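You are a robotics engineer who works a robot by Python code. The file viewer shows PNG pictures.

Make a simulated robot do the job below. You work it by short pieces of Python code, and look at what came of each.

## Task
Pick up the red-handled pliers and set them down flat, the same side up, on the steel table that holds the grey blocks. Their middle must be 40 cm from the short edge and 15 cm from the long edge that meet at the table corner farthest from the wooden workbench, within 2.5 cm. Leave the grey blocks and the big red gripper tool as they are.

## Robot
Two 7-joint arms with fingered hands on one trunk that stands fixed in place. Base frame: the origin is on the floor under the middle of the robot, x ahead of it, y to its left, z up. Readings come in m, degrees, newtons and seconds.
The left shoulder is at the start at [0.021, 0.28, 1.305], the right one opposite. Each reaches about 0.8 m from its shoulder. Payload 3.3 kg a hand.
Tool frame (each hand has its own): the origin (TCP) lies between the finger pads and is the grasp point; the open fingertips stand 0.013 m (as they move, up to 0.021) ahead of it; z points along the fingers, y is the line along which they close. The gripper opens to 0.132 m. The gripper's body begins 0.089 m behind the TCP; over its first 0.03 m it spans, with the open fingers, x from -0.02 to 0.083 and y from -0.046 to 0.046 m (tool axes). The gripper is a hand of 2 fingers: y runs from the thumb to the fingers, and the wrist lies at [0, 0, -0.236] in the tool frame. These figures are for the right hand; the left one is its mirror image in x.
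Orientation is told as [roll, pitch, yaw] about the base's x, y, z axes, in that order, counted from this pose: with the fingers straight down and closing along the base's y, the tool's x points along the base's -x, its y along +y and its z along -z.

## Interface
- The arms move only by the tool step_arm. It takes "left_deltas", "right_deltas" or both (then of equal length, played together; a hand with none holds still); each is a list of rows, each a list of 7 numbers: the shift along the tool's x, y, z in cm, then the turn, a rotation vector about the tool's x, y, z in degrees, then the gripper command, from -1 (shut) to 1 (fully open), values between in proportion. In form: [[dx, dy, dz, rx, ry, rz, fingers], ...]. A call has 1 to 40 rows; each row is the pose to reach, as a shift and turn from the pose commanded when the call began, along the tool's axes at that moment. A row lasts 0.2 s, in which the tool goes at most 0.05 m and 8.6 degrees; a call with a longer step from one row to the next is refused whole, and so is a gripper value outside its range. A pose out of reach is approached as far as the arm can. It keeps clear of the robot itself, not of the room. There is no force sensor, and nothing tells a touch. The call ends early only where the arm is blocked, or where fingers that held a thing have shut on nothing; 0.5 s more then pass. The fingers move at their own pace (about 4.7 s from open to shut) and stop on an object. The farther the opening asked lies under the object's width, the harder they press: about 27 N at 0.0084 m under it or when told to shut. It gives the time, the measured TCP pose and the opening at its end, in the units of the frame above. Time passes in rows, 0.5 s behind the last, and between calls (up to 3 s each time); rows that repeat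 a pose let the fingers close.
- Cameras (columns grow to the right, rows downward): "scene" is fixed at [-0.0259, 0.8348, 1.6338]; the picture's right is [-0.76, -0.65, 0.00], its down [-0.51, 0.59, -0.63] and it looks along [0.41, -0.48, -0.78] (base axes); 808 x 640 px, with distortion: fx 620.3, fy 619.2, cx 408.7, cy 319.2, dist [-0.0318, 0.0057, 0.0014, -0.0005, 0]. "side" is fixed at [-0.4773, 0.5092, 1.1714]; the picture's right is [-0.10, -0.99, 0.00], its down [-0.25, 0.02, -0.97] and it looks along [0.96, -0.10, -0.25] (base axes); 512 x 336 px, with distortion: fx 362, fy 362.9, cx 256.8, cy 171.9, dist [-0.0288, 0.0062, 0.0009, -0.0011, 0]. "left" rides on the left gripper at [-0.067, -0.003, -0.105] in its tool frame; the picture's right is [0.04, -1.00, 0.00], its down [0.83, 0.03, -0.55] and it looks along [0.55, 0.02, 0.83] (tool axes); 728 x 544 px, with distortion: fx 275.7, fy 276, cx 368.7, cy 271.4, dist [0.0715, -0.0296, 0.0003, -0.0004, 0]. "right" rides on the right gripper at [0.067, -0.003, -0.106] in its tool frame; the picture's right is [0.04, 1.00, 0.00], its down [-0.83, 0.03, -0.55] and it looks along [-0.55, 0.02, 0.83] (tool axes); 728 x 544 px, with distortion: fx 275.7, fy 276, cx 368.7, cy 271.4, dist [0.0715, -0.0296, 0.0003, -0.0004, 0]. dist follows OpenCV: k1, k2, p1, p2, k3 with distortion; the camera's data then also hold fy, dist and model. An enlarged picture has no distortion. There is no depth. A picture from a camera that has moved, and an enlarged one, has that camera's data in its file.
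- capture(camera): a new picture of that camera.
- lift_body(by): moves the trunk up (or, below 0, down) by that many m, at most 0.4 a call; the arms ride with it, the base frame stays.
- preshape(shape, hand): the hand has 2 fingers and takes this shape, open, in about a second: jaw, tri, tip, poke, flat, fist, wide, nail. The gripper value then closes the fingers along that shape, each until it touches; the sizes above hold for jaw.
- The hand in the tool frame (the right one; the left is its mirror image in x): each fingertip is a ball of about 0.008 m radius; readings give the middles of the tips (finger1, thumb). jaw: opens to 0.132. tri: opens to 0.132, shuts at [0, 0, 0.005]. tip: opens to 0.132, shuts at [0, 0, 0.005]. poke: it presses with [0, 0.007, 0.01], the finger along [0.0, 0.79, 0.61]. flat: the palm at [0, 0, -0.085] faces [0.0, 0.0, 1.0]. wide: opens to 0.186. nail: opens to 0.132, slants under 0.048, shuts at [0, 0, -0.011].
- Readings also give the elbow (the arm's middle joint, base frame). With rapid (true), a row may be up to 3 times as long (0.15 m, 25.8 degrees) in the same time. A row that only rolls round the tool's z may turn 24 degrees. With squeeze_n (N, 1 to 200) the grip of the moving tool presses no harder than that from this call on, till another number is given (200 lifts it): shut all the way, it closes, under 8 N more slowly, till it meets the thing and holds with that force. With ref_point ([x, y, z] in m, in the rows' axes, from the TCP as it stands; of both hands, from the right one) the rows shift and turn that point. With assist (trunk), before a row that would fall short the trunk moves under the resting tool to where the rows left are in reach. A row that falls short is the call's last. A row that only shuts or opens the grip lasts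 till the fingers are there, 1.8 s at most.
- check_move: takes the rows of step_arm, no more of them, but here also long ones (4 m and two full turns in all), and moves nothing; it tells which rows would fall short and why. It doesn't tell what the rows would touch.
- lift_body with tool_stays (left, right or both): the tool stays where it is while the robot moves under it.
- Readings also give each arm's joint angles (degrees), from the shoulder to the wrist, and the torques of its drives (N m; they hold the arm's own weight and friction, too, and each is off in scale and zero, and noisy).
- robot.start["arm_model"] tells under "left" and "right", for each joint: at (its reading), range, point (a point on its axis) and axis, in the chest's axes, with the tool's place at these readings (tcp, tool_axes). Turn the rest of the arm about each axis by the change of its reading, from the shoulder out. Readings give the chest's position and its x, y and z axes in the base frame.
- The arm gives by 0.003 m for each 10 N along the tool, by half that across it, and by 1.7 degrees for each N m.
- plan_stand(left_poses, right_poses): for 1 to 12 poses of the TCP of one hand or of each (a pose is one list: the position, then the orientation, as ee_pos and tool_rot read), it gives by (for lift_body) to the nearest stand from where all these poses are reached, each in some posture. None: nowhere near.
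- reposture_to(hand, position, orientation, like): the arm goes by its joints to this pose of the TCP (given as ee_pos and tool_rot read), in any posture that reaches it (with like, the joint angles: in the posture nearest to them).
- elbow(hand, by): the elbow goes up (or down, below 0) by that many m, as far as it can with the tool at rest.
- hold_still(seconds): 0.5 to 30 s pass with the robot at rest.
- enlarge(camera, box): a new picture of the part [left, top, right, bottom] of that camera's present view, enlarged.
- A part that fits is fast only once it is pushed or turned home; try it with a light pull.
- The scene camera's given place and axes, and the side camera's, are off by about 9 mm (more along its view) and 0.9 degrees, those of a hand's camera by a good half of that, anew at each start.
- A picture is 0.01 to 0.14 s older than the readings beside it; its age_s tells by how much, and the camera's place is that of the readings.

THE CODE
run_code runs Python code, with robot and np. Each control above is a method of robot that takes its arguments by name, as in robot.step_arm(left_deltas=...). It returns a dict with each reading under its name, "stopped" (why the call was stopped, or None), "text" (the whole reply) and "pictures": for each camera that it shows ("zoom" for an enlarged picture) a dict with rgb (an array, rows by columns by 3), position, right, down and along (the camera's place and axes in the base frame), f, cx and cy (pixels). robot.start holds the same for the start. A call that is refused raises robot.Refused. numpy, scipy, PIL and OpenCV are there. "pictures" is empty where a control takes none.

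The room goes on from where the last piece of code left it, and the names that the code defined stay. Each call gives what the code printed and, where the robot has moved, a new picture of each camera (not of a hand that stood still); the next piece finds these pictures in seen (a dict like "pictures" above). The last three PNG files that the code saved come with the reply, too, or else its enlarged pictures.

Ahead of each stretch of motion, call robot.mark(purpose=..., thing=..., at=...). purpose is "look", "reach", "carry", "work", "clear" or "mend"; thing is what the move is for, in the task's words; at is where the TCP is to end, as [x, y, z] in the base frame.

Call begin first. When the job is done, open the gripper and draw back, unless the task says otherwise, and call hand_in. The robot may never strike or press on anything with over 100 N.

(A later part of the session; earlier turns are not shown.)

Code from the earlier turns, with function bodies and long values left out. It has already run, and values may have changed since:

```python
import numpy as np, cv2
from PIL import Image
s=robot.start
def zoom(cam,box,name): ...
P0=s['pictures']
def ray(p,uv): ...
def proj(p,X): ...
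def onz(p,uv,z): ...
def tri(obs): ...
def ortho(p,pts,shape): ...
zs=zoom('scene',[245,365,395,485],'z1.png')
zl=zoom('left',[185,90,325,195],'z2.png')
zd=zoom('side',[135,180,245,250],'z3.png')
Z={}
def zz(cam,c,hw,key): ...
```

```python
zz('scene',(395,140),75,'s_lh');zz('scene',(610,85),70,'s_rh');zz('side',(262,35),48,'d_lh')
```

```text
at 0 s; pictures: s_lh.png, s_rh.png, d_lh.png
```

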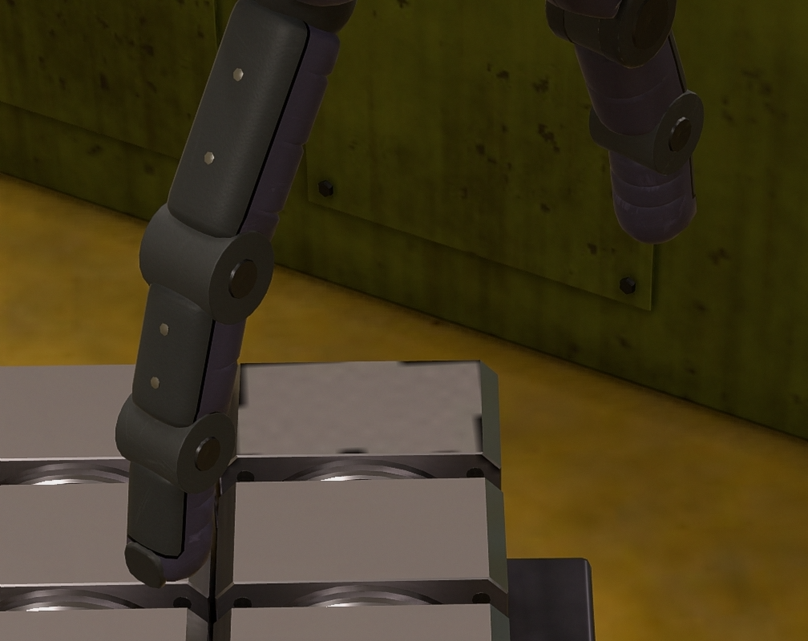

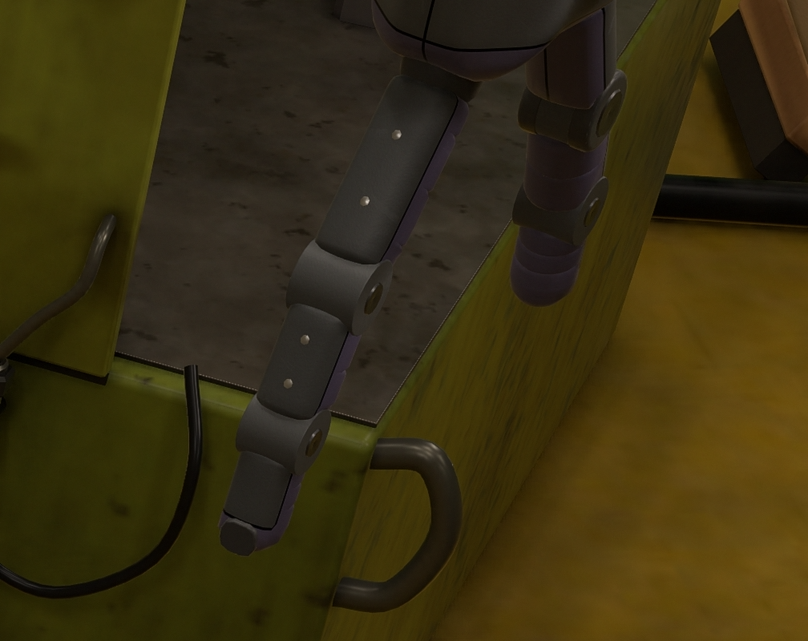

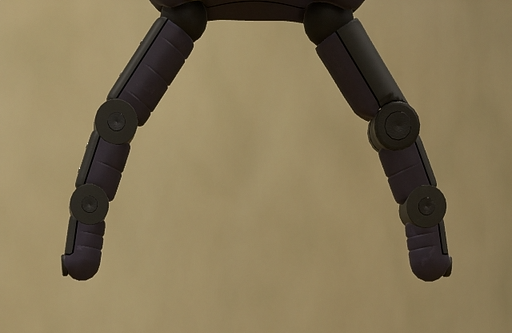

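```python
from scipy.spatial.transform import Rotation as Rot
R0=np.diag([-1.,1,-1])
def Rtool(rpy): return Rot.from_euler('xyz',rpy,degrees=True).as_matrix()@R0
def tips(rd,h): 
    return np.array(rd[h+'_ee_pos'])+np.array(rd[h+'_fingertips'])@Rtool(rd[h+'_tool_rot']).T
for h in ['left','right']:
    print(h,tips(s,h),proj(P0[h],tips(s,h))[0])
a=zz('left',(215,260),61,'l_t1');b=zz('left',(528,250),61,'l_t2');c=zz('right',(535,280),61,'r_t1');d=zz('right',(190,265),61,'r_t2')
out=[]
for p,h,i in [(a,'left',0),(b,'left',1),(c,'right',0),(d,'right',1)]:
    im=np.clip(255*(p['rgb']/255.)**0.6,0,255).astype('u1').copy()
    X=tips(s,h)[i]; v=X-p['position'];D=np.linalg.norm(v);v/=D
    e1=np.cross(v,[0,0,1.]);e1/=np.linalg.norm(e1);e2=np.cross(v,e1)
    th=np.linspace(0,6.28,60);C=X+0.0083*(np.outer(np.cos(th),e1)+np.outer(np.sin(th),e2))
    for q in proj(p,C)[0]: cv2.circle(im,(int(q[0]),int(q[1])),1,(0,255,0),-1)
    print(proj(p,X)[0]); out.append(im)
Image.fromarray(np.vstack([np.hstack(out[:2]),np.hstack(out[2:])])).save('tips.png')
for k,h in [('s_lh','left'),('s_rh','right'),('d_lh','left')]: print(k,proj(Z[k],tips(s,h))[0])
```

```text
left [[0.3575 0.4802 1.2323]
 [0.3575 0.3315 1.2326]] [[210.4946 264.3591]
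 [535.3814 252.943 ]]
right [[ 0.283   0.1047  1.1541]
 [ 0.283  -0.0434  1.1537]] [[530.5863 265.392 ]
 [206.5944 253.2454]]
[[332.5594 300.263 ]]
[[411.3145 292.5203]]
[[343.6164 187.7147]]
[[454.0585 204.9872]]
s_lh [[157.2251 492.9497]
 [641.8501 157.4723]]
s_rh [[241.9369 468.676 ]
 [532.0772 227.0206]]
d_lh [[ 98.1552 250.3648]
 [446.7811 252.1378]]
at 0 s; pictures: r_t1.png, r_t2.png, tips.png
```

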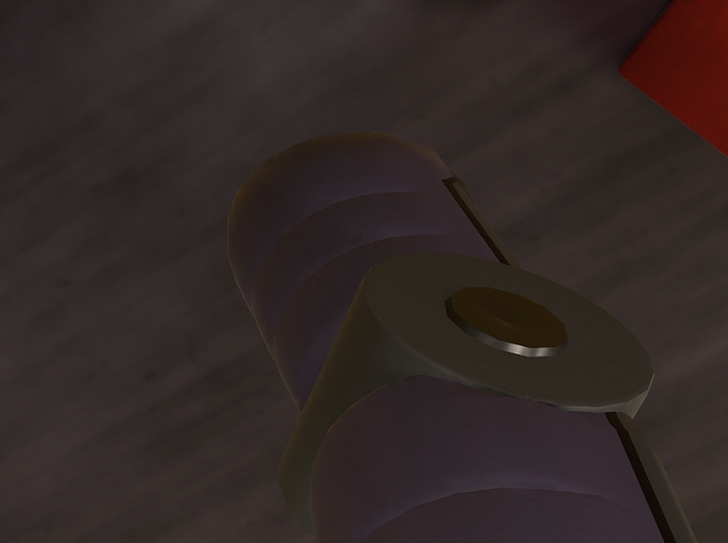

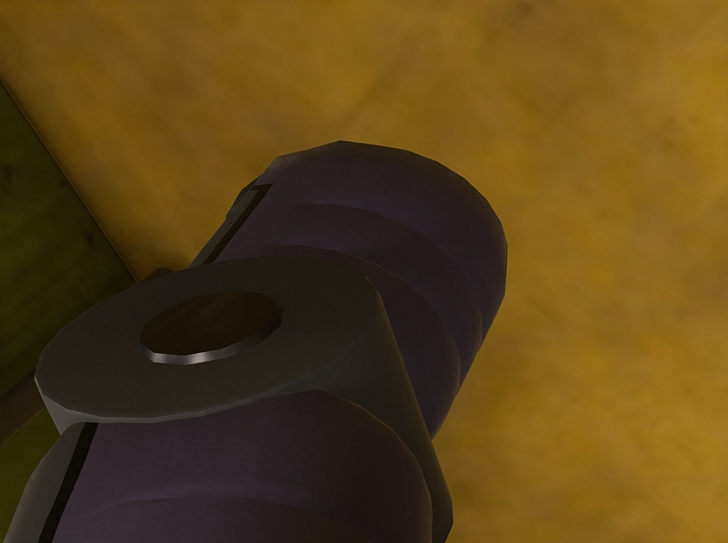

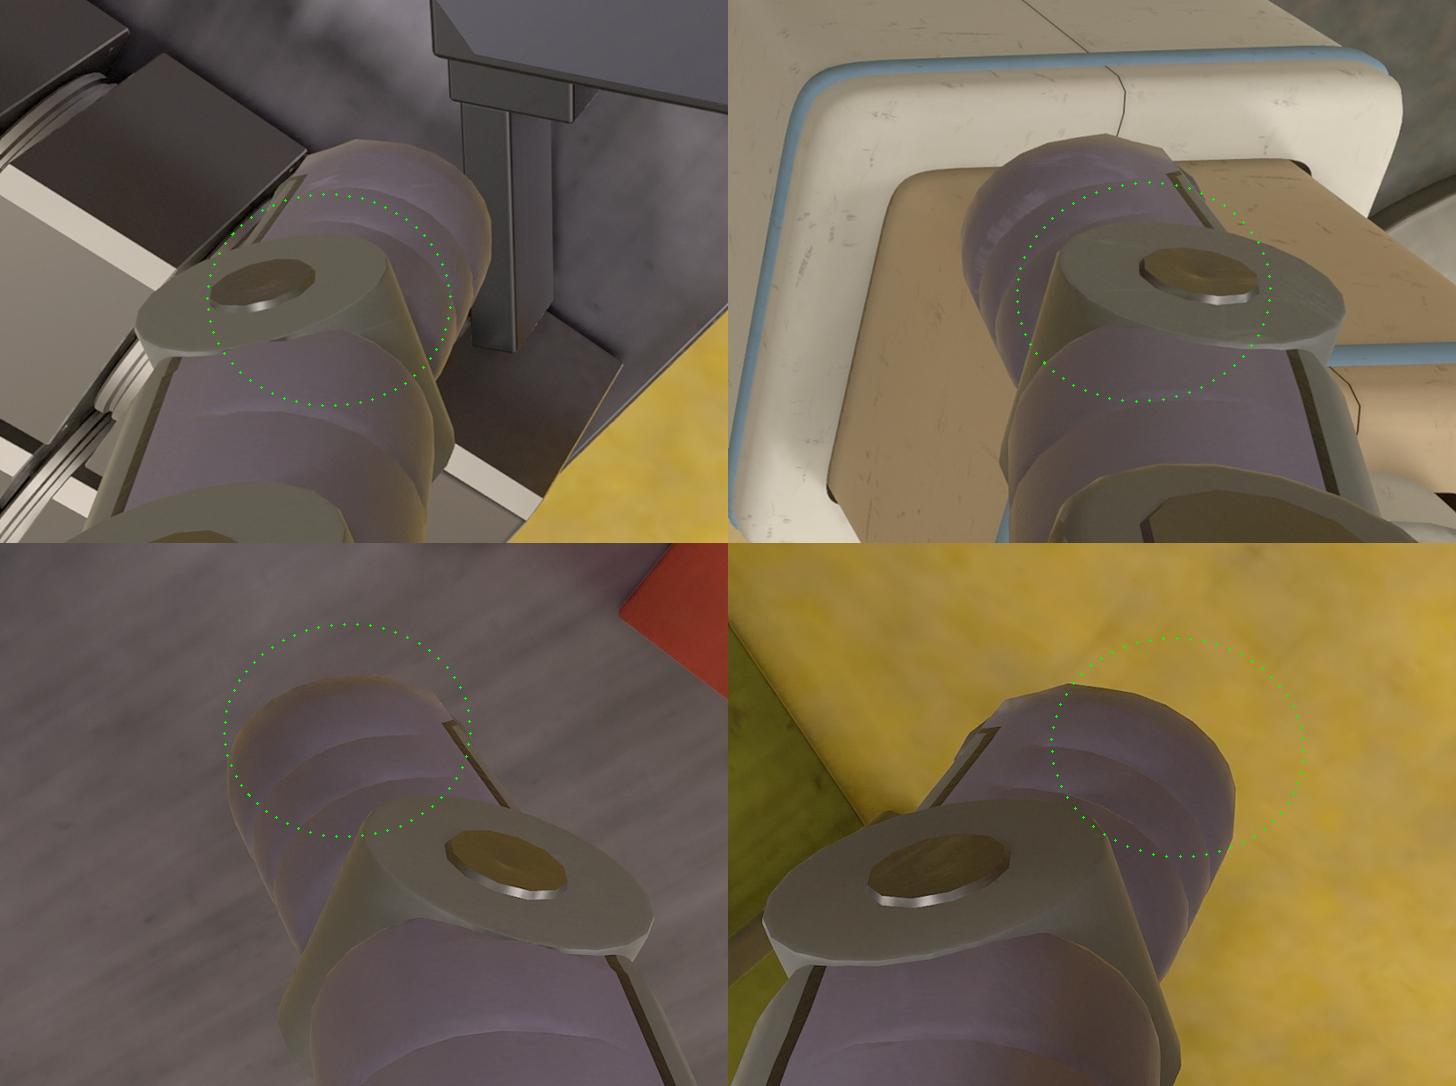

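```python
from scipy.optimize import least_squares
zs['cam']='scene';zl['cam']='left';zd['cam']='side';Z.update(zs=zs,zl=zl,zd=zd)
for k in P0: P0[k]['cam']=k; Z[k+'0']=P0[k]
OBS={
'near':[('s_near',(631,227)),('r_near',(148,122)),('d_near',(464,215))],
'far':[('s_far',(342,254)),('r_far',(359,367)),('d_far',(402,46.5))],
'b1':[('s_top',(356,72)),('r_top',(321.5,433)),('l_top',(428.5,145)),('zd',(401,83))],
'b2':[('s_top',(199.5,154)),('r_top',(532.5,500)),('l_top',(289,107.5)),('zd',(259,76))],
'b3':[('zs',(516.5,139.5)),('r_top',(559,203)),('zl',(552.5,208)),('d_far',(0,0))][:3],
'b4':[('zs',(239.5,295)),('zl',(260,138))],
'b5':[('zs',(674,353)),('zl',(535,472)),('zd',(318.5,185.5))],
'b6':[('zs',(388.5,524)),('zl',(269,414)),('zd',(152,176))],
'b7':[('s_top',(605,410)),('l_top',(407,468)),('zd',(279,234.5))],
'b8':[('s_top',(435.5,517.5)),('l_top',(300,446)),('zd',(100.5,224))],
'pivot':[('zs',(580,223.5)),('zl',(523.5,353)),('zd',(337,133.5))],
'k1':[('s_near',(516,15)),('r_near',(204,297)),('d_near',(409,69))],
'k2':[('s_near',(532,394)),('r_near',(530,108)),('d_near',(268,128))],
'k3':[('s_near',(243,399)),('r_near',(633,216)),('d_near',(153,103))],
'k4':[('s_near',(525,276)),('r_near',(430,168)),('d_near',(312,110))],
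'fbolt':[('s_fl',(642,161)),('r_fl',(97,244)),('l_fl',(590,331))],
'chip':[('s_fl',(164,520)),('r_fl',(630,386)),('l_fl',(100,223))],
'spot':[('s_far',(743,211)),('r_near',(0,0))][:1],
'lf':[('l_t1',(376,241)),('s_lh',(170,541)),('d_lh',(82,262))],
'lt':[('l_t2',(350,239)),('s_lh',(655,203)),('d_lh',(429,262))],
'rf':[('r_t1',(350,243)),('s_rh',(257,516))],
'rt':[('r_t2',(381,255)),('s_rh',(544,273))],
}
del OBS['spot']
KNOWN={'lf':tips(s,'left')[0],'lt':tips(s,'left')[1],'rf':tips(s,'right')[0],'rt':tips(s,'right')[1]}
CAMS=['scene','side','left','right']
def corr(p,c):
    A=np.c_[p['right'],p['down'],p['along']]
    U,_,V=np.linalg.svd(A);A=U@V
    B=A@Rot.from_rotvec(c[3:]).as_matrix()
    q=dict(p);q['position']=p['position']+A@c[:3];q['right'],q['down'],q['along']=B.T
    return q
LEVEL=[['near','far'],['b%d'%i for i in range(1,9)],['k1','k2','k3','k4']]
def BA(verbose=True):
    names=list(OBS)
    X0=np.array([tri([(Z[k],uv) for k,uv in OBS[n]])[0] if n not in KNOWN else KNOWN[n] for n in names])
    def res(x,show=False):
        C=dict(zip(CAMS,x[:24].reshape(4,6)));X=dict(zip(names,x[24:].reshape(-1,3)));r=[]
        for c in CAMS:
            sc=1 if c in('scene','side') else .6
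            r+=list(C[c][:3]/(0.007*sc))+list(C[c][3:]/(np.radians(.7)*sc))
        cache={}
        for n in names:
            for k,uv in OBS[n]:
                if k not in cache: cache[k]=corr(Z[k],C[Z[k]['cam']])
                q=cache[k];u,z,_=proj(q,X[n]);e=u[0]-uv
                sig=np.hypot(1.5,q['f']/z[0]*(0.0005 if n not in('chip','fbolt') else .002))
                r+=list(e/sig)
                if show: print(n,k,e.round(1),end='; ')
            if n in KNOWN: r+=list((X[n]-KNOWN[n])/0.0008)
            if show: print(X[n], (X[n]-KNOWN[n]) if n in KNOWN else '')
        r.append(X['chip'][2]/0.002)
        for L in LEVEL:
            z=np.array([X[n][2] for n in L]);r+=list((z-z.mean())/0.0005)
        return np.array(r)
    o=least_squares(res,np.r_[np.zeros(24),X0.ravel()],x_scale=0.01)
    if verbose: res(o.x,True)
    cov=np.linalg.inv(o.jac.T@o.jac);sd=np.sqrt(np.diag(cov))
    print('cost',o.cost,len(o.fun)-len(o.x))
    return dict(zip(CAMS,o.x[:24].reshape(4,6))),dict(zip(names,o.x[24:].reshape(-1,3))),dict(zip(names,sd[24:].reshape(-1,3)))
C,X,SD=BA()
for c in C: print(c,C[c][:3],np.degrees(C[c][3:]))
print(SD['near'],SD['far'],SD['pivot'])
```

```text
near s_near [-0.4  0.6]; near r_near [-0.5  0. ]; near d_near [0.1 0.2]; [ 0.6723 -0.0494  0.7486] 
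far s_far [ 0.4 -0.6]; far r_far [0.4 0. ]; far d_far [-0.4 -0.2]; [1.1629 0.3842 0.7484] 
b1 s_top [0.2 0. ]; b1 r_top [-0.1  0.2]; b1 l_top [-0.1  0.1]; b1 zd [-0.2 -0.1]; [0.4484 0.5051 0.8702] 
b2 s_top [0.  0.3]; b2 r_top [-0.   0.5]; b2 l_top [-0.2  0.3]; b2 zd [0.3 0. ]; [0.4702 0.5871 0.8702] 
b3 zs [0.3 0.3]; b3 r_top [-0.5  0.2]; b3 zl [-0.5  0.3]; [0.3713 0.5256 0.8703] 
b4 zs [ 0.7 -0.2]; b4 zl [-0.6 -0.1]; [0.393  0.6074 0.8702] 
b5 zs [-0.2  0.1]; b5 zl [-0.1  0.1]; b5 zd [0.4 0.1]; [0.2942 0.5459 0.8703] 
b6 zs [0.4 0.1]; b6 zl [-0.8 -0.1]; b6 zd [0.6 0. ]; [0.3158 0.6279 0.8702] 
b7 s_top [-0.4  0.3]; b7 l_top [-0.1  0.2]; b7 zd [0.5 0.2]; [0.2366 0.5612 0.8703] 
b8 s_top [-0.3  0.4]; b8 l_top [-0.3  0.3]; b8 zd [ 0.7 -0.3]; [0.2581 0.6434 0.8702] 
pivot zs [0.8 0.5]; pivot zl [ 0.7 -0.8]; pivot zd [-1.  -0.7]; [0.3337 0.5384 0.8828] 
k1 s_near [-0.9  0.2]; k1 r_near [-0.5 -0.6]; k1 d_near [0.4 0.7]; [ 0.696  -0.0076  0.8579] 
k2 s_near [-1.1 -1.5]; k2 r_near [ 1.2 -1.2]; k2 d_near [1.4 0.4]; [0.5577 0.1464 0.8577] 
k3 s_near [ 1.6 -1.6]; k3 r_near [0.4 0.2]; k3 d_near [-2.1  0. ]; [0.6276 0.209  0.8575] 
k4 s_near [-0.9  0.1]; k4 r_near [-0.4 -1. ]; k4 d_near [ 0.3 -0.2]; [0.5977 0.1028 0.8578] 
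fbolt s_fl [1.9 0.6]; fbolt r_fl [1.  0.8]; fbolt l_fl [ 0.6 -0.1]; [ 0.289  -0.7872  0.0444] 
chip s_fl [0.5 1.9]; chip r_fl [-0.2  0.8]; chip l_fl [ 0.6 -0.1]; [ 0.3822 -0.3725  0.0002] 
lf l_t1 [ 2.2 -1. ]; lf s_lh [ 0.7 -0.4]; lf d_lh [-1.4 -0.5]; [0.3576 0.4803 1.2322] [ 0.0001  0.0001 -0.0001]
lt l_t2 [1.1 2. ]; lt s_lh [-0.5  0.5]; lt d_lh [0.4 0.4]; [0.3577 0.3316 1.2327] [0.0002 0.0002 0.    ]
rf r_t1 [ 1.  -0.8]; rf s_rh [-0.8 -0.5]; [0.2828 0.1045 1.154 ] [-0.0002 -0.0002 -0.0001]
rt r_t2 [-1.3  2.5]; rt s_rh [0.1 0.9]; [ 0.2829 -0.0433  1.1537] [-0.0002  0.0001 -0.    ]
cost 13.06802776189105 88
scene [-0.0021 -0.0033  0.0029] [ 0.5537 -0.0648  0.0041]
side [ 0.0046 -0.0044  0.0005] [0.0151 0.1491 0.1254]
left [ 0.001   0.0059 -0.0074] [ 0.4796 -0.203  -0.2603]
right [ 0.0008 -0.0042  0.0055] [ 0.0831  0.5422 -0.0349]
[0.0021 0.0018 0.0022] [0.0037 0.0025 0.0022] [0.0013 0.0011 0.0014]
at 0 s; pictures: none, as the robot has not moved
```

```python
def cz(k): 
    p=Z[k] if isinstance(k,str) else k
    return corr(p,C[p['cam']])
zt=0.7486
eS=X['far']-X['near'];eS[2]=0;print('width',np.linalg.norm(eS));eS/=np.linalg.norm(eS)
eL=np.array([-eS[1],eS[0],0])
def tc(P): d=np.array(P)-X['near'];return np.array([d@eL,d@eS])
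print('eS',eS,'eL',eL)
for k,uv in [('s_near',(656,640)),('s_top',(741,0)),('s_top',(773,590)),('l_top',(727,251)),('l_top',(457,513)),('left0',(0,243)),('left0',(32,260)),('scene0',(0,530))]:
    print(k,tc(onz(cz(k),uv,zt)))
print('tip',tri([(cz('zs'),(706,152)),(cz('zl'),(654,383))]))
print('h1',tri([(cz('zs'),(115,427)),(cz('zl'),(97,173)),(cz('zd'),(117,120))]))
print('h2',tri([(cz('zs'),(189,549)),(cz('zl'),(109,320)),(cz('zd'),(83,147))]))
print('plate corner',tri([(cz('s_top'),(378,12)),(cz('l_top'),(479,101)),(cz('zd'),(459,72)),(cz('r_top'),(176,482))]))
print('plate corner',tri([(cz('s_top'),(93,159)),(cz('l_top'),(213,29)),(cz('zd'),(207,61))]))
piv=X['pivot'].copy()
h1=tri([(cz('zs'),(115,427)),(cz('zl'),(97,173)),(cz('zd'),(117,120))])[0];h2=tri([(cz('zs'),(189,549)),(cz('zl'),(109,320)),(cz('zd'),(83,147))])[0]
ax=(h1+h2)/2-piv;ax[2]=0;ax/=np.linalg.norm(ax);ay=np.array([-ax[1],ax[0],0]);print('heading',np.degrees(np.arctan2(ax[1],ax[0])))
def pl_ortho(p,o,ax,z,u0=-0.06,u1=0.16,v=0.045,sc=6000):
    ay=np.array([-ax[1],ax[0],0])
    us=np.arange(u0,u1,1/sc);vs=np.arange(v,-v,-1/sc);U,V=np.meshgrid(us,vs)
    pts=np.array([o[0],o[1],z])+np.outer(U.ravel(),ax)+np.outer(V.ravel(),ay)
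    im=ortho(p,pts,U.shape).copy()
    for g in np.arange(u0,u1,0.01):
        c=int(round((g-u0)*sc));cv2.line(im,(c,0),(c,im.shape[0]),(0,160,0),1);cv2.putText(im,'%d'%round(g*100),(c+2,14),0,.45,(255,255,0),1)
    for g in np.arange(-0.04,0.041,0.01):
        c=int(round((v-g)*sc));cv2.line(im,(0,c),(im.shape[1],c),(0,160,0),1);cv2.putText(im,'%d'%round(g*100),(2,c-2),0,.45,(255,255,0),1)
    return im
Image.fromarray(np.vstack([pl_ortho(cz(k),piv,ax,0.8765) for k in('zs','zl')])).save('o.png')
```

```text
width 0.6547278144760658
eS [0.7493 0.6623 0.    ] eL [-0.6623  0.7493  0.    ]
s_near [ 0.228  -0.0003]
s_top [ 0.4268 -0.0005]
s_top [0.7795 0.0011]
l_top [0.4538 0.0005]
l_top [0.8093 0.0015]
left0 [1.3585 0.4932]
left0 [1.3548 0.4243]
scene0 [0.7838 0.6561]
tip (array([0.3234, 0.5003, 0.8829]), [0.0003, 0.0003])
h1 (array([0.3862, 0.6555, 0.8753]), [0.0003, 0.0001, 0.0002])
h2 (array([0.3465, 0.6661, 0.8755]), [0.0, 0.0001, 0.0001])
plate corner (array([0.4685, 0.471 , 0.8691]), [0.0007, 0.0006, 0.0002, 0.0005])
plate corner (array([0.508 , 0.6211, 0.8685]), [0.0002, 0.0001, 0.0001])
heading 75.05284574327425
at 0 s; pictures: o.png
```

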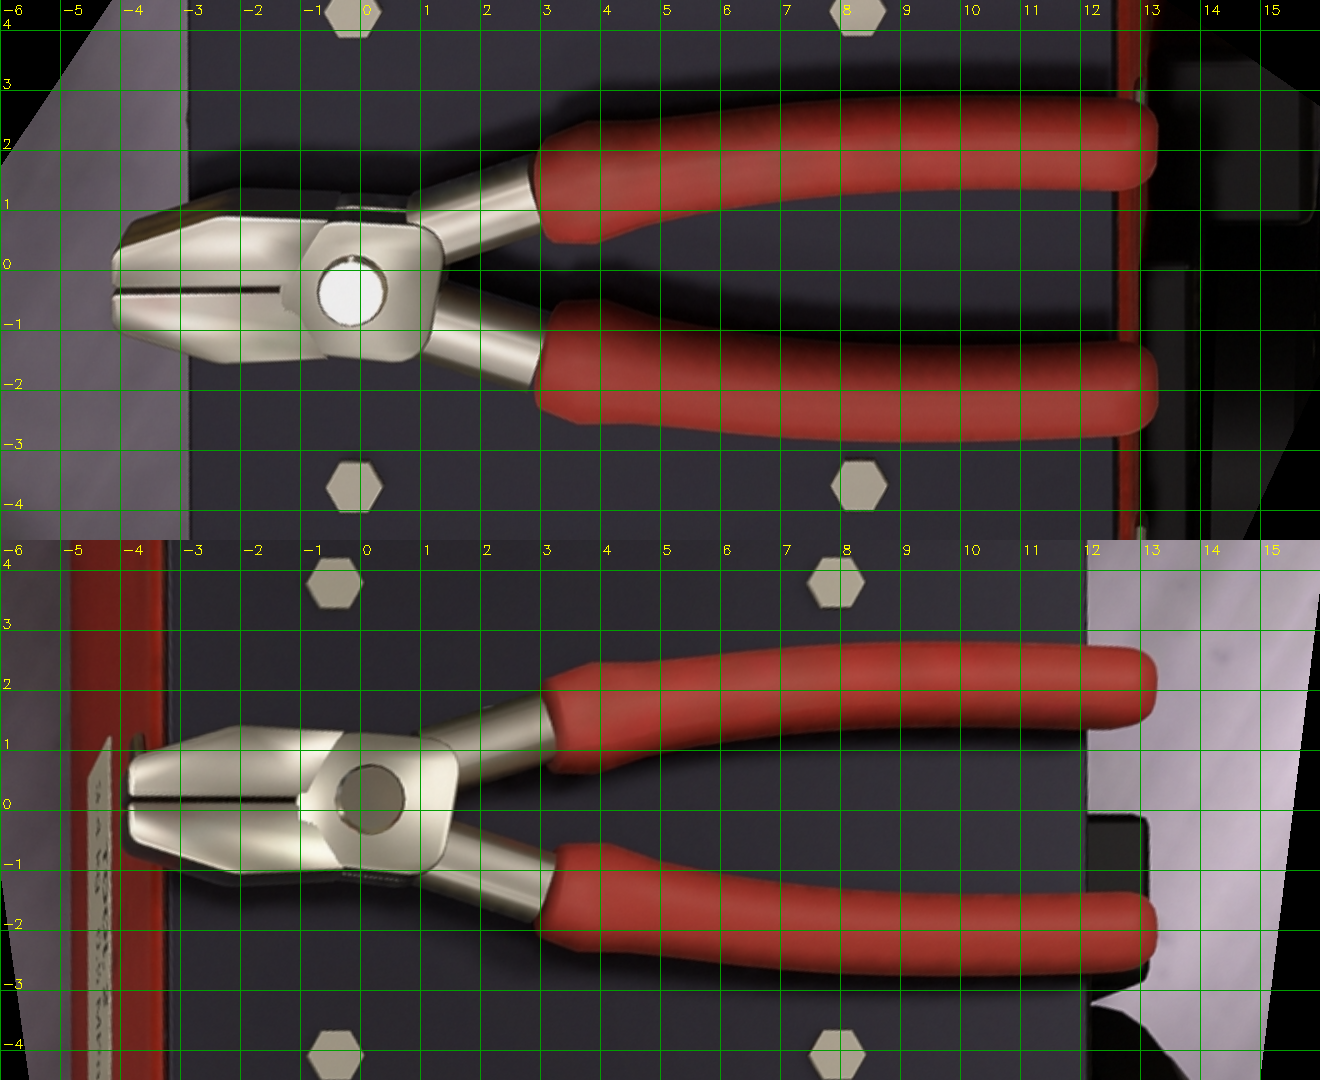

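```python
G=piv+0.043*ax;G[2]=0.883
T=X['near']+0.40*eL+0.15*eS;T[2]=0.763
print(G,T)
for yaw in(-105,75):
    r=robot.plan_stand(left_poses=[[*G,0,0,yaw],[G[0],G[1],0.96,0,0,yaw],[*T,0,0,yaw],[T[0],T[1],0.95,0,0,yaw]]);print(yaw,r['text'])
def rows(p0,rpy0,poses):
    Ra=Rtool(rpy0);out=[]
    for p,rpy,g in poses:
        out.append([*(100*Ra.T@(np.array(p)-p0)),*np.degrees(Rot.from_matrix(Ra.T@Rtool(rpy)).as_rotvec()),g])
    return [[float(v) for v in r] for r in out]
p0=np.array(s['left_ee_pos']);r0=s['left_tool_rot']
for yaw in(-105,75):
    r=robot.check_move(left_deltas=rows(p0,r0,[([G[0],G[1],0.98],[0,0,yaw],0),(G,[0,0,yaw],0),([G[0],G[1],0.94],[0,0,yaw],0),([T[0],T[1],.94],[0,0,yaw],0),(T,[0,0,yaw],0)]));print(yaw,r['text'])
AM=s['arm_model']['left']
def fk(q,ch=None,cha=None):
    ch=np.array(s['chest position']) if ch is None else np.array(ch);cha=np.array(s['chest axes']).T if cha is None else np.array(cha).T
    R=np.eye(3);t=np.zeros(3);pts=[]
    for i in range(7):
        a=np.array(AM['axis'][i]);p=np.array(AM['point'][i]);pts.append(ch+cha@(R@p+t))
        Ri=Rot.from_rotvec(a/np.linalg.norm(a)*np.radians(q[i]-AM['at'][i])).as_matrix()
        t=t+R@(p-Ri@p);R=R@Ri
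    return ch+cha@(R@np.array(AM['tcp'])+t),cha@R@np.array(AM['tool_axes']).T,pts
rg=np.array(AM['range'])
def ik(p,rpy,q0,dz=0):
    ch=np.array(s['chest position'])+[0,0,dz]
    def f(q):
        a,b,_=fk(q,ch);return np.r_[(a-p)*1000,np.degrees(Rot.from_matrix(b.T@Rtool(rpy)).as_rotvec())*5,0.02*(q-q0)]
    o=least_squares(f,q0,bounds=(rg[:,0],rg[:,1]));return o.x,np.linalg.norm(o.fun[:6]),fk(o.x,ch)[2][3]
for dz in(0,-0.15,-0.2,-0.25,-0.3):
    q=np.array(AM['at'])
    for p in([G[0],G[1],0.97],G,T):
        q,e,el=ik(np.array(p),[0,0,-105],q,dz);print(dz,q.round(0),round(e,1),el)
```

```text
[0.3448 0.5799 0.883 ] [0.5198 0.3496 0.763 ]
-105 by: -0.2
75 by: -0.2
-105 left hand would fall short: row 1, 2, 3, 4, 5 (row 1: joint 5, 7 at its end (1 is at the shoulder); short by 0.066 m and 23.0 degrees; the last pose is in reach with the trunk moved by -0.15 m; with assist the robot looks for a place from which the rows are in reach)
left fingertips at the last pose, as now bent (base frame): [[0.591, 0.33, 0.761], [0.448, 0.369, 0.761]]
75 left hand would fall short: row 5 (row 5: joint 3 at its end (1 is at the shoulder); short by 0.105 m and 0.0 degrees; the last pose is in reach with the trunk moved by -0.15 m; with assist the robot looks for a place from which the rows are in reach)
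left fingertips at the last pose, as now bent (base frame): [[0.448, 0.369, 0.761], [0.592, 0.33, 0.761]]
0 [  89.   25.  101.   44.   84.    9. -172.] 31.7 [0.2736 0.4292 1.2941]
0 [  70.   18.   88.   51.   84.  -20. -172.] 1.5 [0.274  0.3972 1.2144]
0 [  67.    6.  147.   16.   38.   35. -160.] 33.0 [0.2757 0.3264 1.1683]
-0.15 [ 120.   31.  119.   44.   84.   52. -172.] 37.2 [0.2327 0.4538 1.2618]
-0.15 [ 103.   29.  111.   41.   84.   30. -172.] 40.6 [0.259  0.4471 1.1969]
-0.15 [  87.    4.  138.   30.   59.   38. -151.] 0.0 [0.3095 0.3185 1.1194]
-0.2 [ 130.   31.  121.   46.   84.   61. -172.] 27.9 [0.2151 0.4502 1.2458]
-0.2 [ 113.   31.  116.   42.   84.   44. -172.] 40.7 [0.2445 0.4533 1.185 ]
-0.2 [  95.    0.  133.   39.   64.   35. -150.] 0.0 [0.3134 0.3029 1.1111]
-0.25 [ 138.   29.  121.   49.   84.   68. -172.] 14.0 [0.1957 0.4431 1.2263]
-0.25 [ 123.   31.  119.   44.   84.   55. -172.] 35.3 [0.2283 0.4533 1.1709]
-0.25 [ 103.   -1.  134.   45.   65.   39. -153.] 0.0 [0.3105 0.2966 1.1   ]
-0.3 [ 146.   30.  128.   48.   84.   80. -168.] 0.0 [0.1708 0.4473 1.195 ]
-0.3 [ 132.   30.  121.   47.   84.   63. -172.] 24.7 [0.2102 0.4487 1.1541]
-0.3 [ 110.    0.  138.   47.   66.   46. -153.] 0.0 [0.3033 0.3    1.0831]
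at 0 s; pictures: scene, side
```

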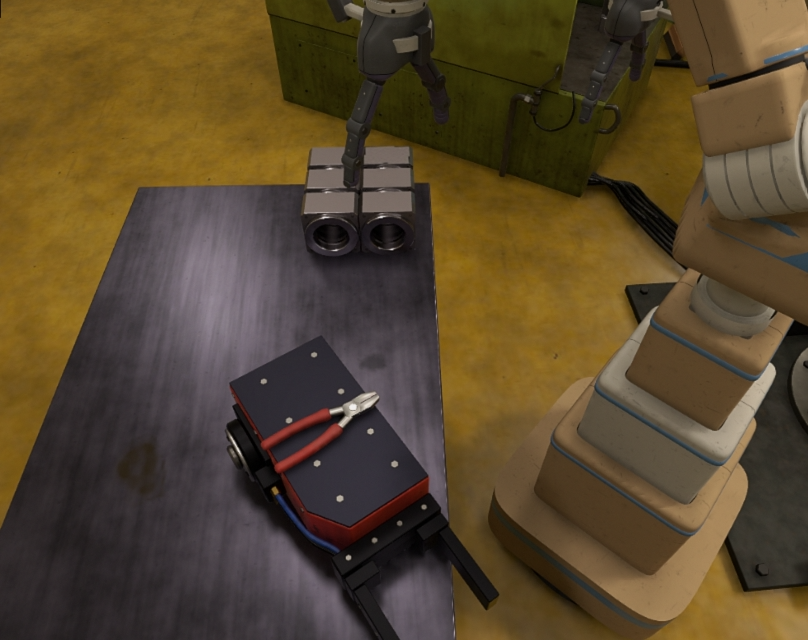

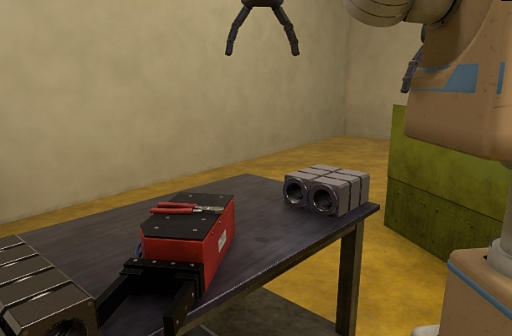

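```python
from scipy.spatial.transform import Slerp
def gv(w): return 2*w/0.132-1
def path(pa,ra,pb,rb,ga,gb,n):
    sl=Slerp([0,1],Rot.from_euler('xyz',[ra,rb],degrees=True));out=[]
    for i in range(1,n+1):
        t=i/n;u=0.5*t+0.5*(3*t*t-2*t**3)
        out.append((np.array(pa)*(1-u)+np.array(pb)*u,sl(u).as_euler('xyz',degrees=True),ga+(gb-ga)*t))
    return out
W1=np.array([0.352,0.53,1.22]);R1=[28,0,0]
pa=path(p0,r0,W1,R1,1,0.6,5);pb=path(W1,R1,[G[0],G[1],1.13],[0,0,75],0.6,gv(0.072),12)
print(robot.check_move(left_deltas=rows(p0,r0,pa+pb))['text'])
q=np.array(AM['at'])
for p,r,g in (pa+pb)[::2]:
    q,e,el=ik(p,r,q);print(q.round(0),round(e,1),el)
for p,y in((G,75),([T[0],T[1],.9],60),(T,50)):
    q,e,el=ik(np.array(p),[0,0,y],q,-0.19);print(q.round(0),round(e,1),el)
```

```text
every row is in reach
left fingertips at the last pose, as now bent (base frame): [[0.272, 0.599, 1.128], [0.416, 0.56, 1.128]]
[139. -15. 109.  95.  76.  48. -80.] 0.0 [0.218  0.2337 1.5179]
[132. -20. 100. 100.  66.  41. -91.] 0.0 [0.2383 0.2086 1.4891]
[124. -22.  95. 103.  57.  33. -98.] 0.0 [0.2552 0.1961 1.4608]
[125. -18.  98. 100.  57.  36. -88.] 0.0 [0.2582 0.2169 1.466 ]
[127. -11. 103.  95.  57.  39. -75.] 0.0 [0.2595 0.2505 1.4739]
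[129.  -3. 108.  90.  55.  43. -60.] 0.0 [0.2559 0.2922 1.4811]
[131.   5. 114.  86.  53.  45. -47.] 0.0 [0.2471 0.3343 1.4848]
[133.  13. 118.  83.  51.  46. -37.] 0.0 [0.2361 0.3688 1.4846]
[134.  17. 120.  82.  50.  47. -31.] 0.0 [0.2272 0.3907 1.4829]
[127.  19. 122.  84.  47.  38. -33.] 0.0 [0.2469 0.3961 1.2631]
[117.   1. 147.  53.  55.  54.   2.] 0.0 [0.2933 0.3006 1.2231]
[ 98.   0. 144.  47.  50.  40.  -9.] 0.0 [0.3132 0.2986 1.1332]
at 0 s; pictures: scene, side
```

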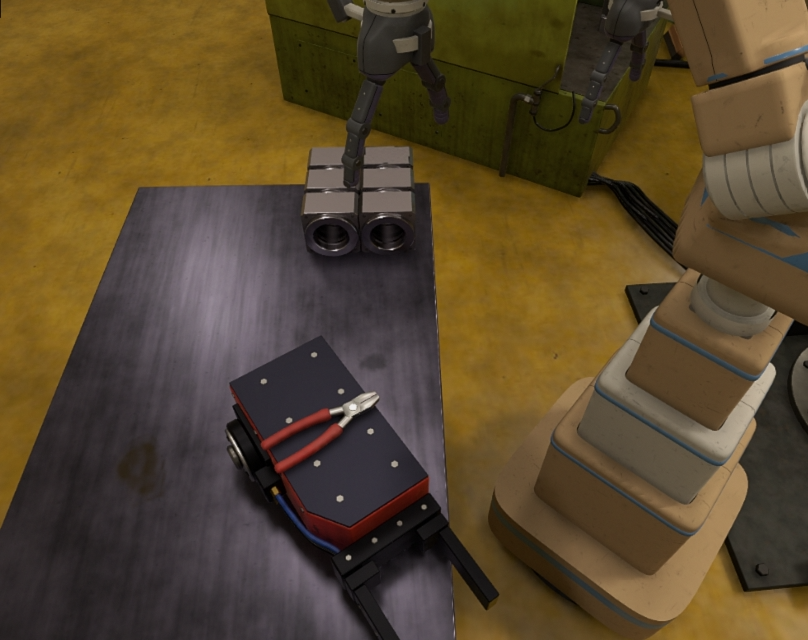

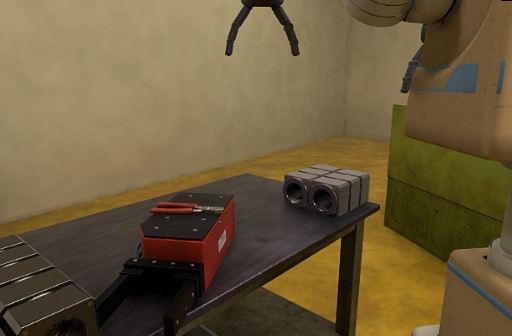

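```python
W1=np.array([0.365,0.545,1.22]);R1=[30,0,-8]
pa=path(p0,r0,W1,R1,1,0.6,5)
rw=rows(p0,r0,pa)
ck=robot.check_move(left_deltas=rw)['text'];print(ck)
if ck.startswith('every'):
    robot.mark(purpose='look',thing='wooden workbench',at=[float(v) for v in W1])
    rd=robot.step_arm(left_deltas=rw);print(rd['text'])
    cmd=(W1,R1)
```

```text
every row is in reach
left fingertips at the last pose, as now bent (base frame): [[0.373, 0.61, 1.256], [0.355, 0.482, 1.181]]
t: 2.0
left_ee_pos: [0.3647, 0.5454, 1.222]
left_tool_rot: [30.0, 0.0, -8.0]
left_width: 0.1009
left_shape: jaw
left_fingertips: [[-0.0002, 0.0588, 0.0067], [-0.0003, -0.061, 0.005]]
left_joint angles: [139.1, -18.8, 116.5, 107.0, 31.3, 33.0, -116.0]
left_joint torques: [9.08, -2.04, -2.92, -3.57, -0.54, -0.21, -0.02]
left_elbow: [0.2173, 0.2093, 1.5129]
right_ee_pos: [0.2828, 0.0307, 1.1588]
right_tool_rot: [-0.1, 0.0, 0.0]
right_width: 0.1319
right_shape: jaw
right_fingertips: [[-0.0002, 0.074, 0.0048], [-0.0002, -0.0741, 0.0052]]
right_joint angles: [124.8, -14.4, -89.9, 86.6, -82.7, 33.5, 103.2]
right_joint torques: [11.46, 4.13, 4.57, -2.72, -0.11, -0.07, -0.12]
right_elbow: [0.2474, -0.1809, 1.4586]
left joints allow a turn about the tool's z of: [0.0, -300.0]
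trunk travel left (down, up): [-0.586, 0.175]
chest position: [0.0061, 0.0024, 1.3057]
chest axes: [[1.0, 0.0, -0.0095], [0.0, 1.0, -0.0014], [0.0095, 0.0014, 1.0]]
at 2 s; pictures: scene, left, side
```

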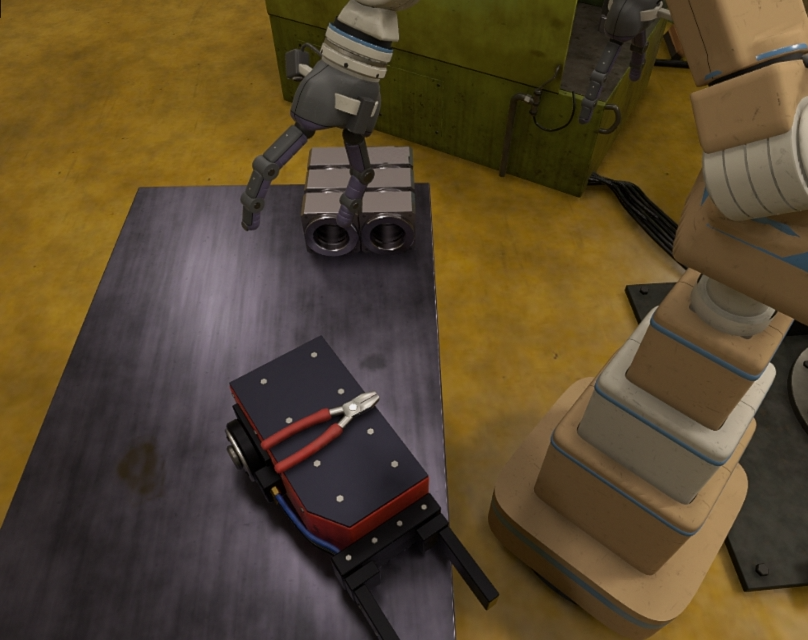

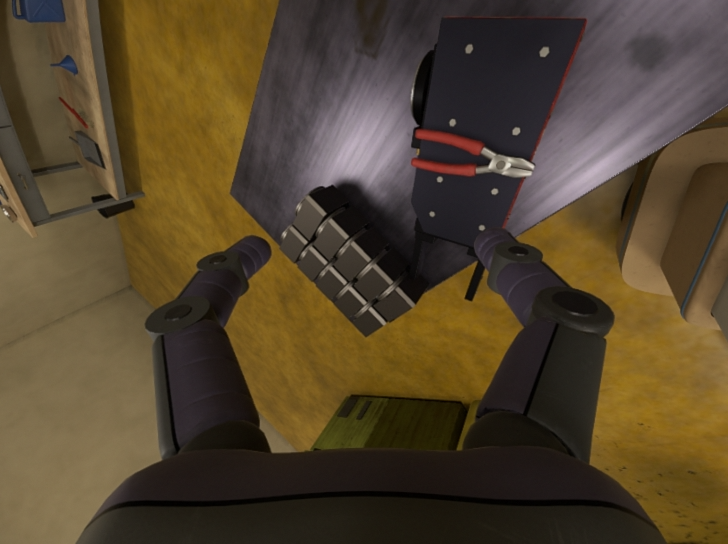

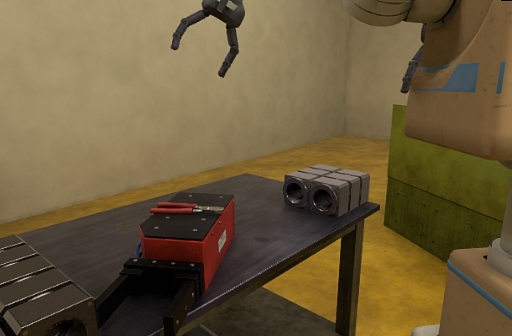

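```python
L1=seen['left'];L1['cam']='left';Z['left1']=L1
zz('left',(125,140),125,'l1_wb');zz('left',(485,140),140,'l1_top')
q=cz('left1')
foot=onz(q,(143,195),0);print('foot',foot,tc(foot))
for uv in[(125,190),(99,0)]: P=onz(q,uv,0.2);print('shelf',P,tc(P))
D=onz(q,(231,193),zt);print('D',D,tc(D))
corners={'A':X['near'],'B':X['far'],'C':X['near']+tc(D)[0]*eL,'D':D}
for wb in(foot,onz(q,(99,0),0.2),onz(q,(75,80),0.2)):
    print({k:round(float(np.linalg.norm((v-wb)[:2])),2) for k,v in corners.items()})
```

```text
foot [0.0595 4.0908 0.    ] [3.508  2.2827]
shelf [0.1618 3.8475 0.2   ] [3.2579 2.1983]
shelf [1.2122 2.7772 0.2   ] [1.7604 2.2764]
D [0.2691 1.3926 0.7486] [1.3475 0.6529]
{'A': 4.19, 'B': 3.87, 'C': 3.14, 'D': 2.71}
{'A': 2.88, 'B': 2.39, 'C': 2.31, 'D': 1.68}
{'A': 3.68, 'B': 3.24, 'C': 2.92, 'D': 2.34}
at 2 s; pictures: l1_wb.png, l1_top.png
```

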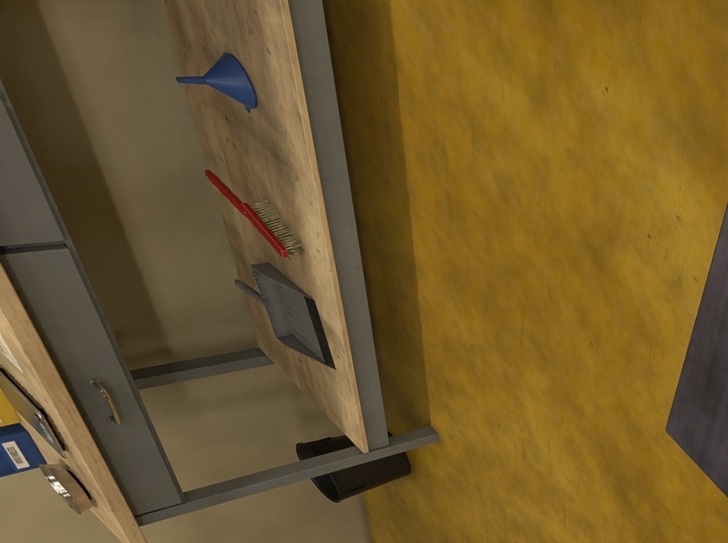

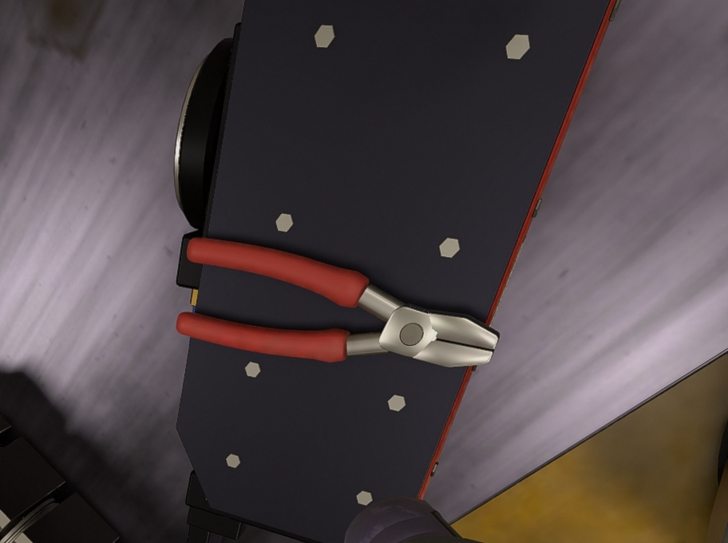

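```python
for n,uv in dict(b1=(517.5,46.5),b2=(324.5,36),b3=(449.5,247.5),b4=(284.5,222.5),b5=(397,403),b6=(252.5,369.5),b8=(233,461),pivot=(411.5,334)).items(): OBS[n].append(('l1_top',uv))
C,X,SD=BA(False);print(X['near'],X['pivot'],X['b3'],C['left'])
piv=X['pivot'].copy();G=piv+0.043*ax;G[2]=0.883
W2=np.array([G[0],G[1],1.125]);R2=[0,0,75]
pb=path(*cmd,W2,R2,0.6,gv(0.070),12)
rw=rows(*cmd,pb)
ck=robot.check_move(left_deltas=rw)['text'];print(ck)
if ck.startswith('every'):
    robot.mark(purpose='reach',thing='red-handled pliers',at=[float(v) for v in G])
    rd=robot.step_arm(left_deltas=rw);print(rd['stopped'],rd['left_ee_pos'],rd['left_tool_rot'])
    if rd['stopped'] is None and rd['left_ee_pos'][2]>1.115:
        rd=robot.lift_body(by=-0.19);print(rd['text'])
```

```text
cost 14.585452537544773 104
[ 0.6734 -0.0493  0.748 ] [0.3337 0.5394 0.8824] [0.3716 0.5265 0.8699] [ 0.001   0.0061 -0.0087  0.0084 -0.0039 -0.0056]
every row is in reach
left fingertips at the last pose, as now bent (base frame): [[0.288, 0.595, 1.122], [0.403, 0.565, 1.123]]
Traceback (most recent call last):
  File "code17", line 11, in <module>
    rd=robot.step_arm(left_deltas=rw);print(rd['stopped'],rd['left_ee_pos'],rd['left_tool_rot'])
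Refused: row 5 steps farther than a row can; nothing moved
at 2 s; pictures: scene, side
```

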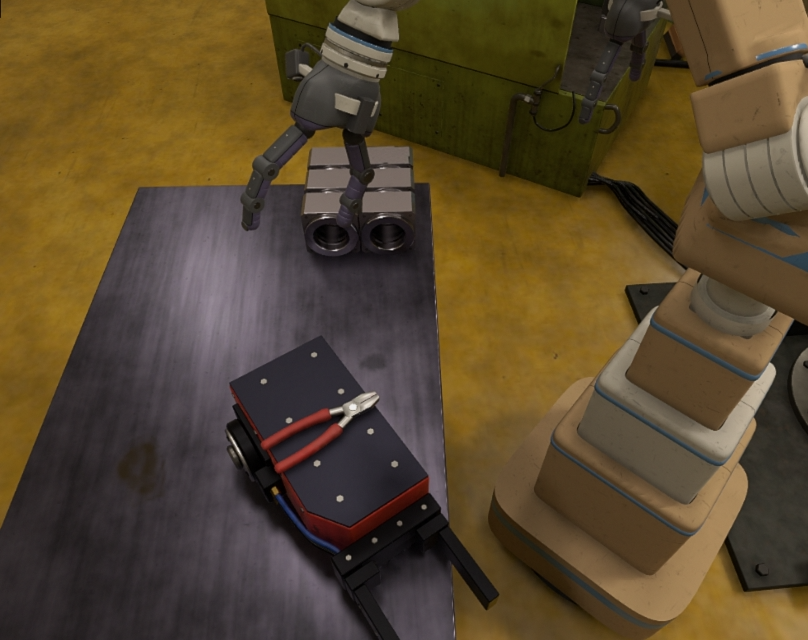

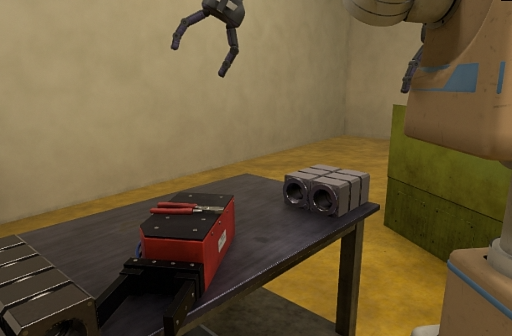

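```python
pb=path(*cmd,W2,R2,0.6,gv(0.070),14)
rw=rows(*cmd,pb)
robot.mark(purpose='reach',thing='red-handled pliers',at=[float(v) for v in G])
rd=robot.step_arm(left_deltas=rw);print(rd['stopped'],rd['left_ee_pos'],rd['left_tool_rot'])
if rd['stopped'] is None and rd['left_ee_pos'][2]>1.115:
    rd=robot.lift_body(by=-0.19);print(rd['text'])
```

```text
None [0.3447, 0.579, 1.1291] [-0.2, -0.1, 75.0]
t: 8.9
left_ee_pos: [0.3431, 0.5797, 0.9388]
left_tool_rot: [-0.2, -0.1, 75.0]
left_width: 0.0697
left_shape: jaw
left_fingertips: [[0.0004, 0.0428, 0.0055], [0.0001, -0.0434, 0.0044]]
left_joint angles: [134.0, 14.7, 111.7, 84.7, 59.6, 41.6, -28.3]
left_joint torques: [10.02, -5.32, -1.0, -3.82, 0.03, 0.05, 0.02]
left_elbow: [0.2434, 0.3828, 1.2861]
right_ee_pos: [0.2813, 0.0295, 0.9696]
right_tool_rot: [-0.1, 0.0, -0.1]
right_width: 0.1319
right_shape: jaw
right_fingertips: [[-0.0002, 0.074, 0.0048], [-0.0002, -0.0741, 0.0052]]
right_joint angles: [127.0, -14.0, -87.5, 88.8, -84.0, 32.7, 105.3]
right_joint torques: [10.91, 3.4, 4.39, -2.96, -0.04, -0.21, -0.15]
right_elbow: [0.2589, -0.1834, 1.2691]
trunk travel left (down, up): [-0.396, 0.365]
chest position: [0.0154, 0.0041, 1.1139]
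chest axes: [[0.9984, -0.0001, -0.057], [0.0, 1.0, -0.0023], [0.057, 0.0023, 0.9984]]
at 9 s; pictures: scene, right, left, side
```

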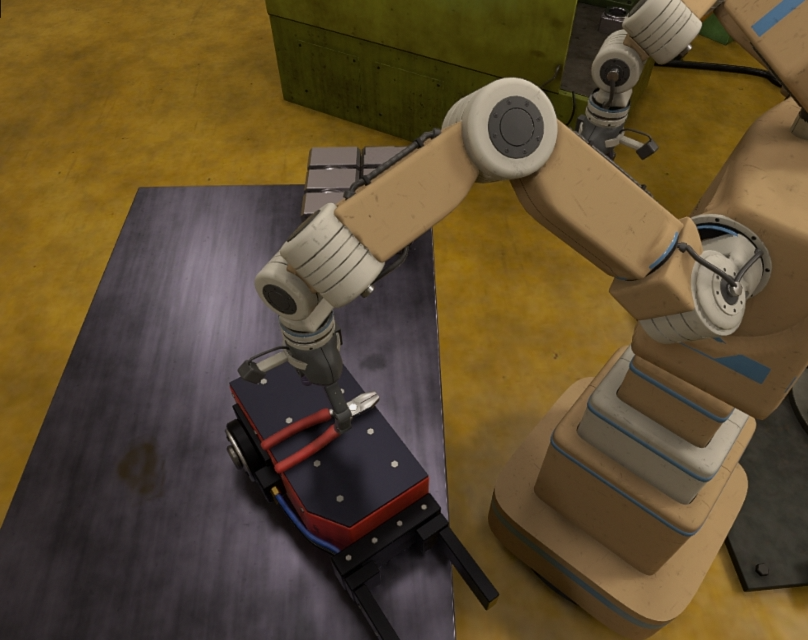

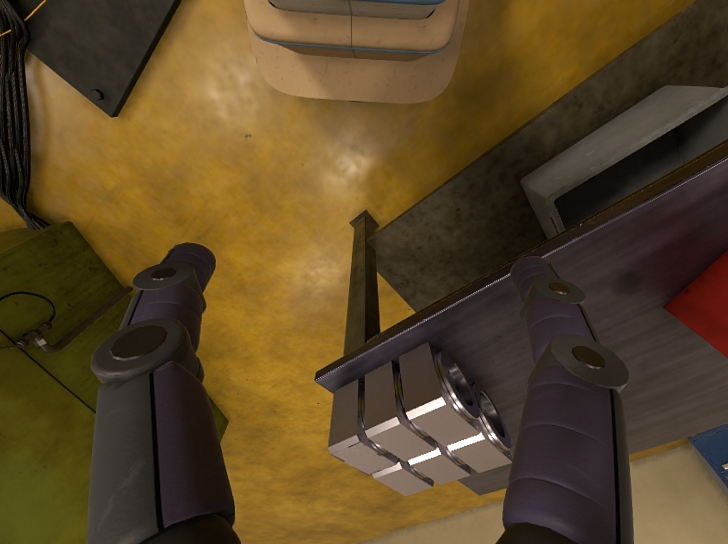

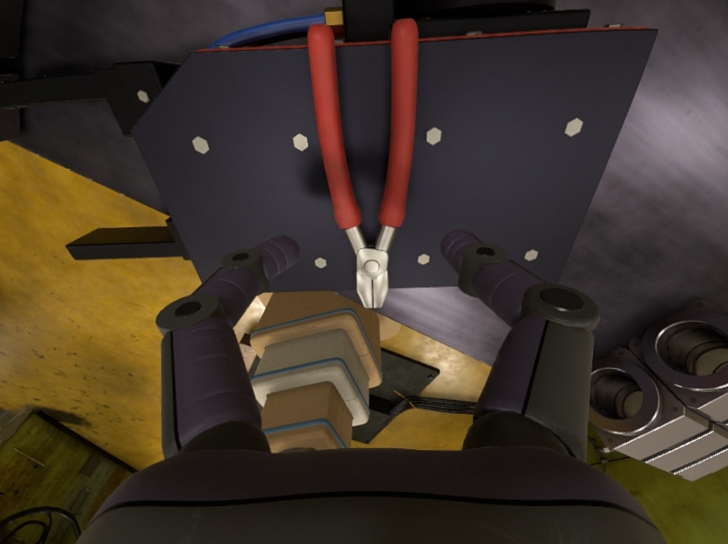

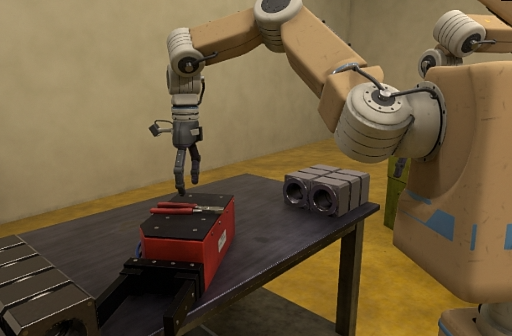

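```python
for k,n in(('left','left2'),('right','right2')): seen[k]['cam']=k;Z[n]=seen[k]
zz('right',(380,410),90,'r2_near');zz('side',(187,190),45,'d2');zz('left',(385,200),215,'l2_top')
for n in ['b%d'%i for i in range(1,9)]+['pivot']: print(n,proj(cz('l2_top'),X[n])[0])
for n in ['near','k1','k2','k3','k4']: print(n,proj(cz('r2_near'),X[n])[0])
print(tips(rd,'left'),proj(cz('d2'),tips(rd,'left'))[0],proj(cz('l2_top'),tips(rd,'left'))[0])
```

```text
b1 [[615.6271 369.3416]]
b2 [[683.9664 156.7094]]
b3 [[433.5807 375.4962]]
b4 [[450.3824 167.3609]]
b5 [[254.8358 381.5088]]
b6 [[222.4711 177.2354]]
b7 [[123.2124 385.7372]]
b8 [[ 55.0174 184.0333]]
pivot [[344.0298 388.3802]]
near [[ 96.2508 162.5429]]
k1 [[163.5281 449.2291]]
k2 [[626.4073 252.9361]]
k3 [[759.045  367.0826]]
k4 [[477.7538 317.495 ]]
[[0.3017 0.5904 0.9331]
 [0.385  0.5684 0.9346]] [[231.6207 180.5935]
 [301.3169 118.1844]] [[188.6008 368.5969]
 [490.4098 361.0338]]
at 9 s; pictures: r2_near.png, d2.png, l2_top.png
```

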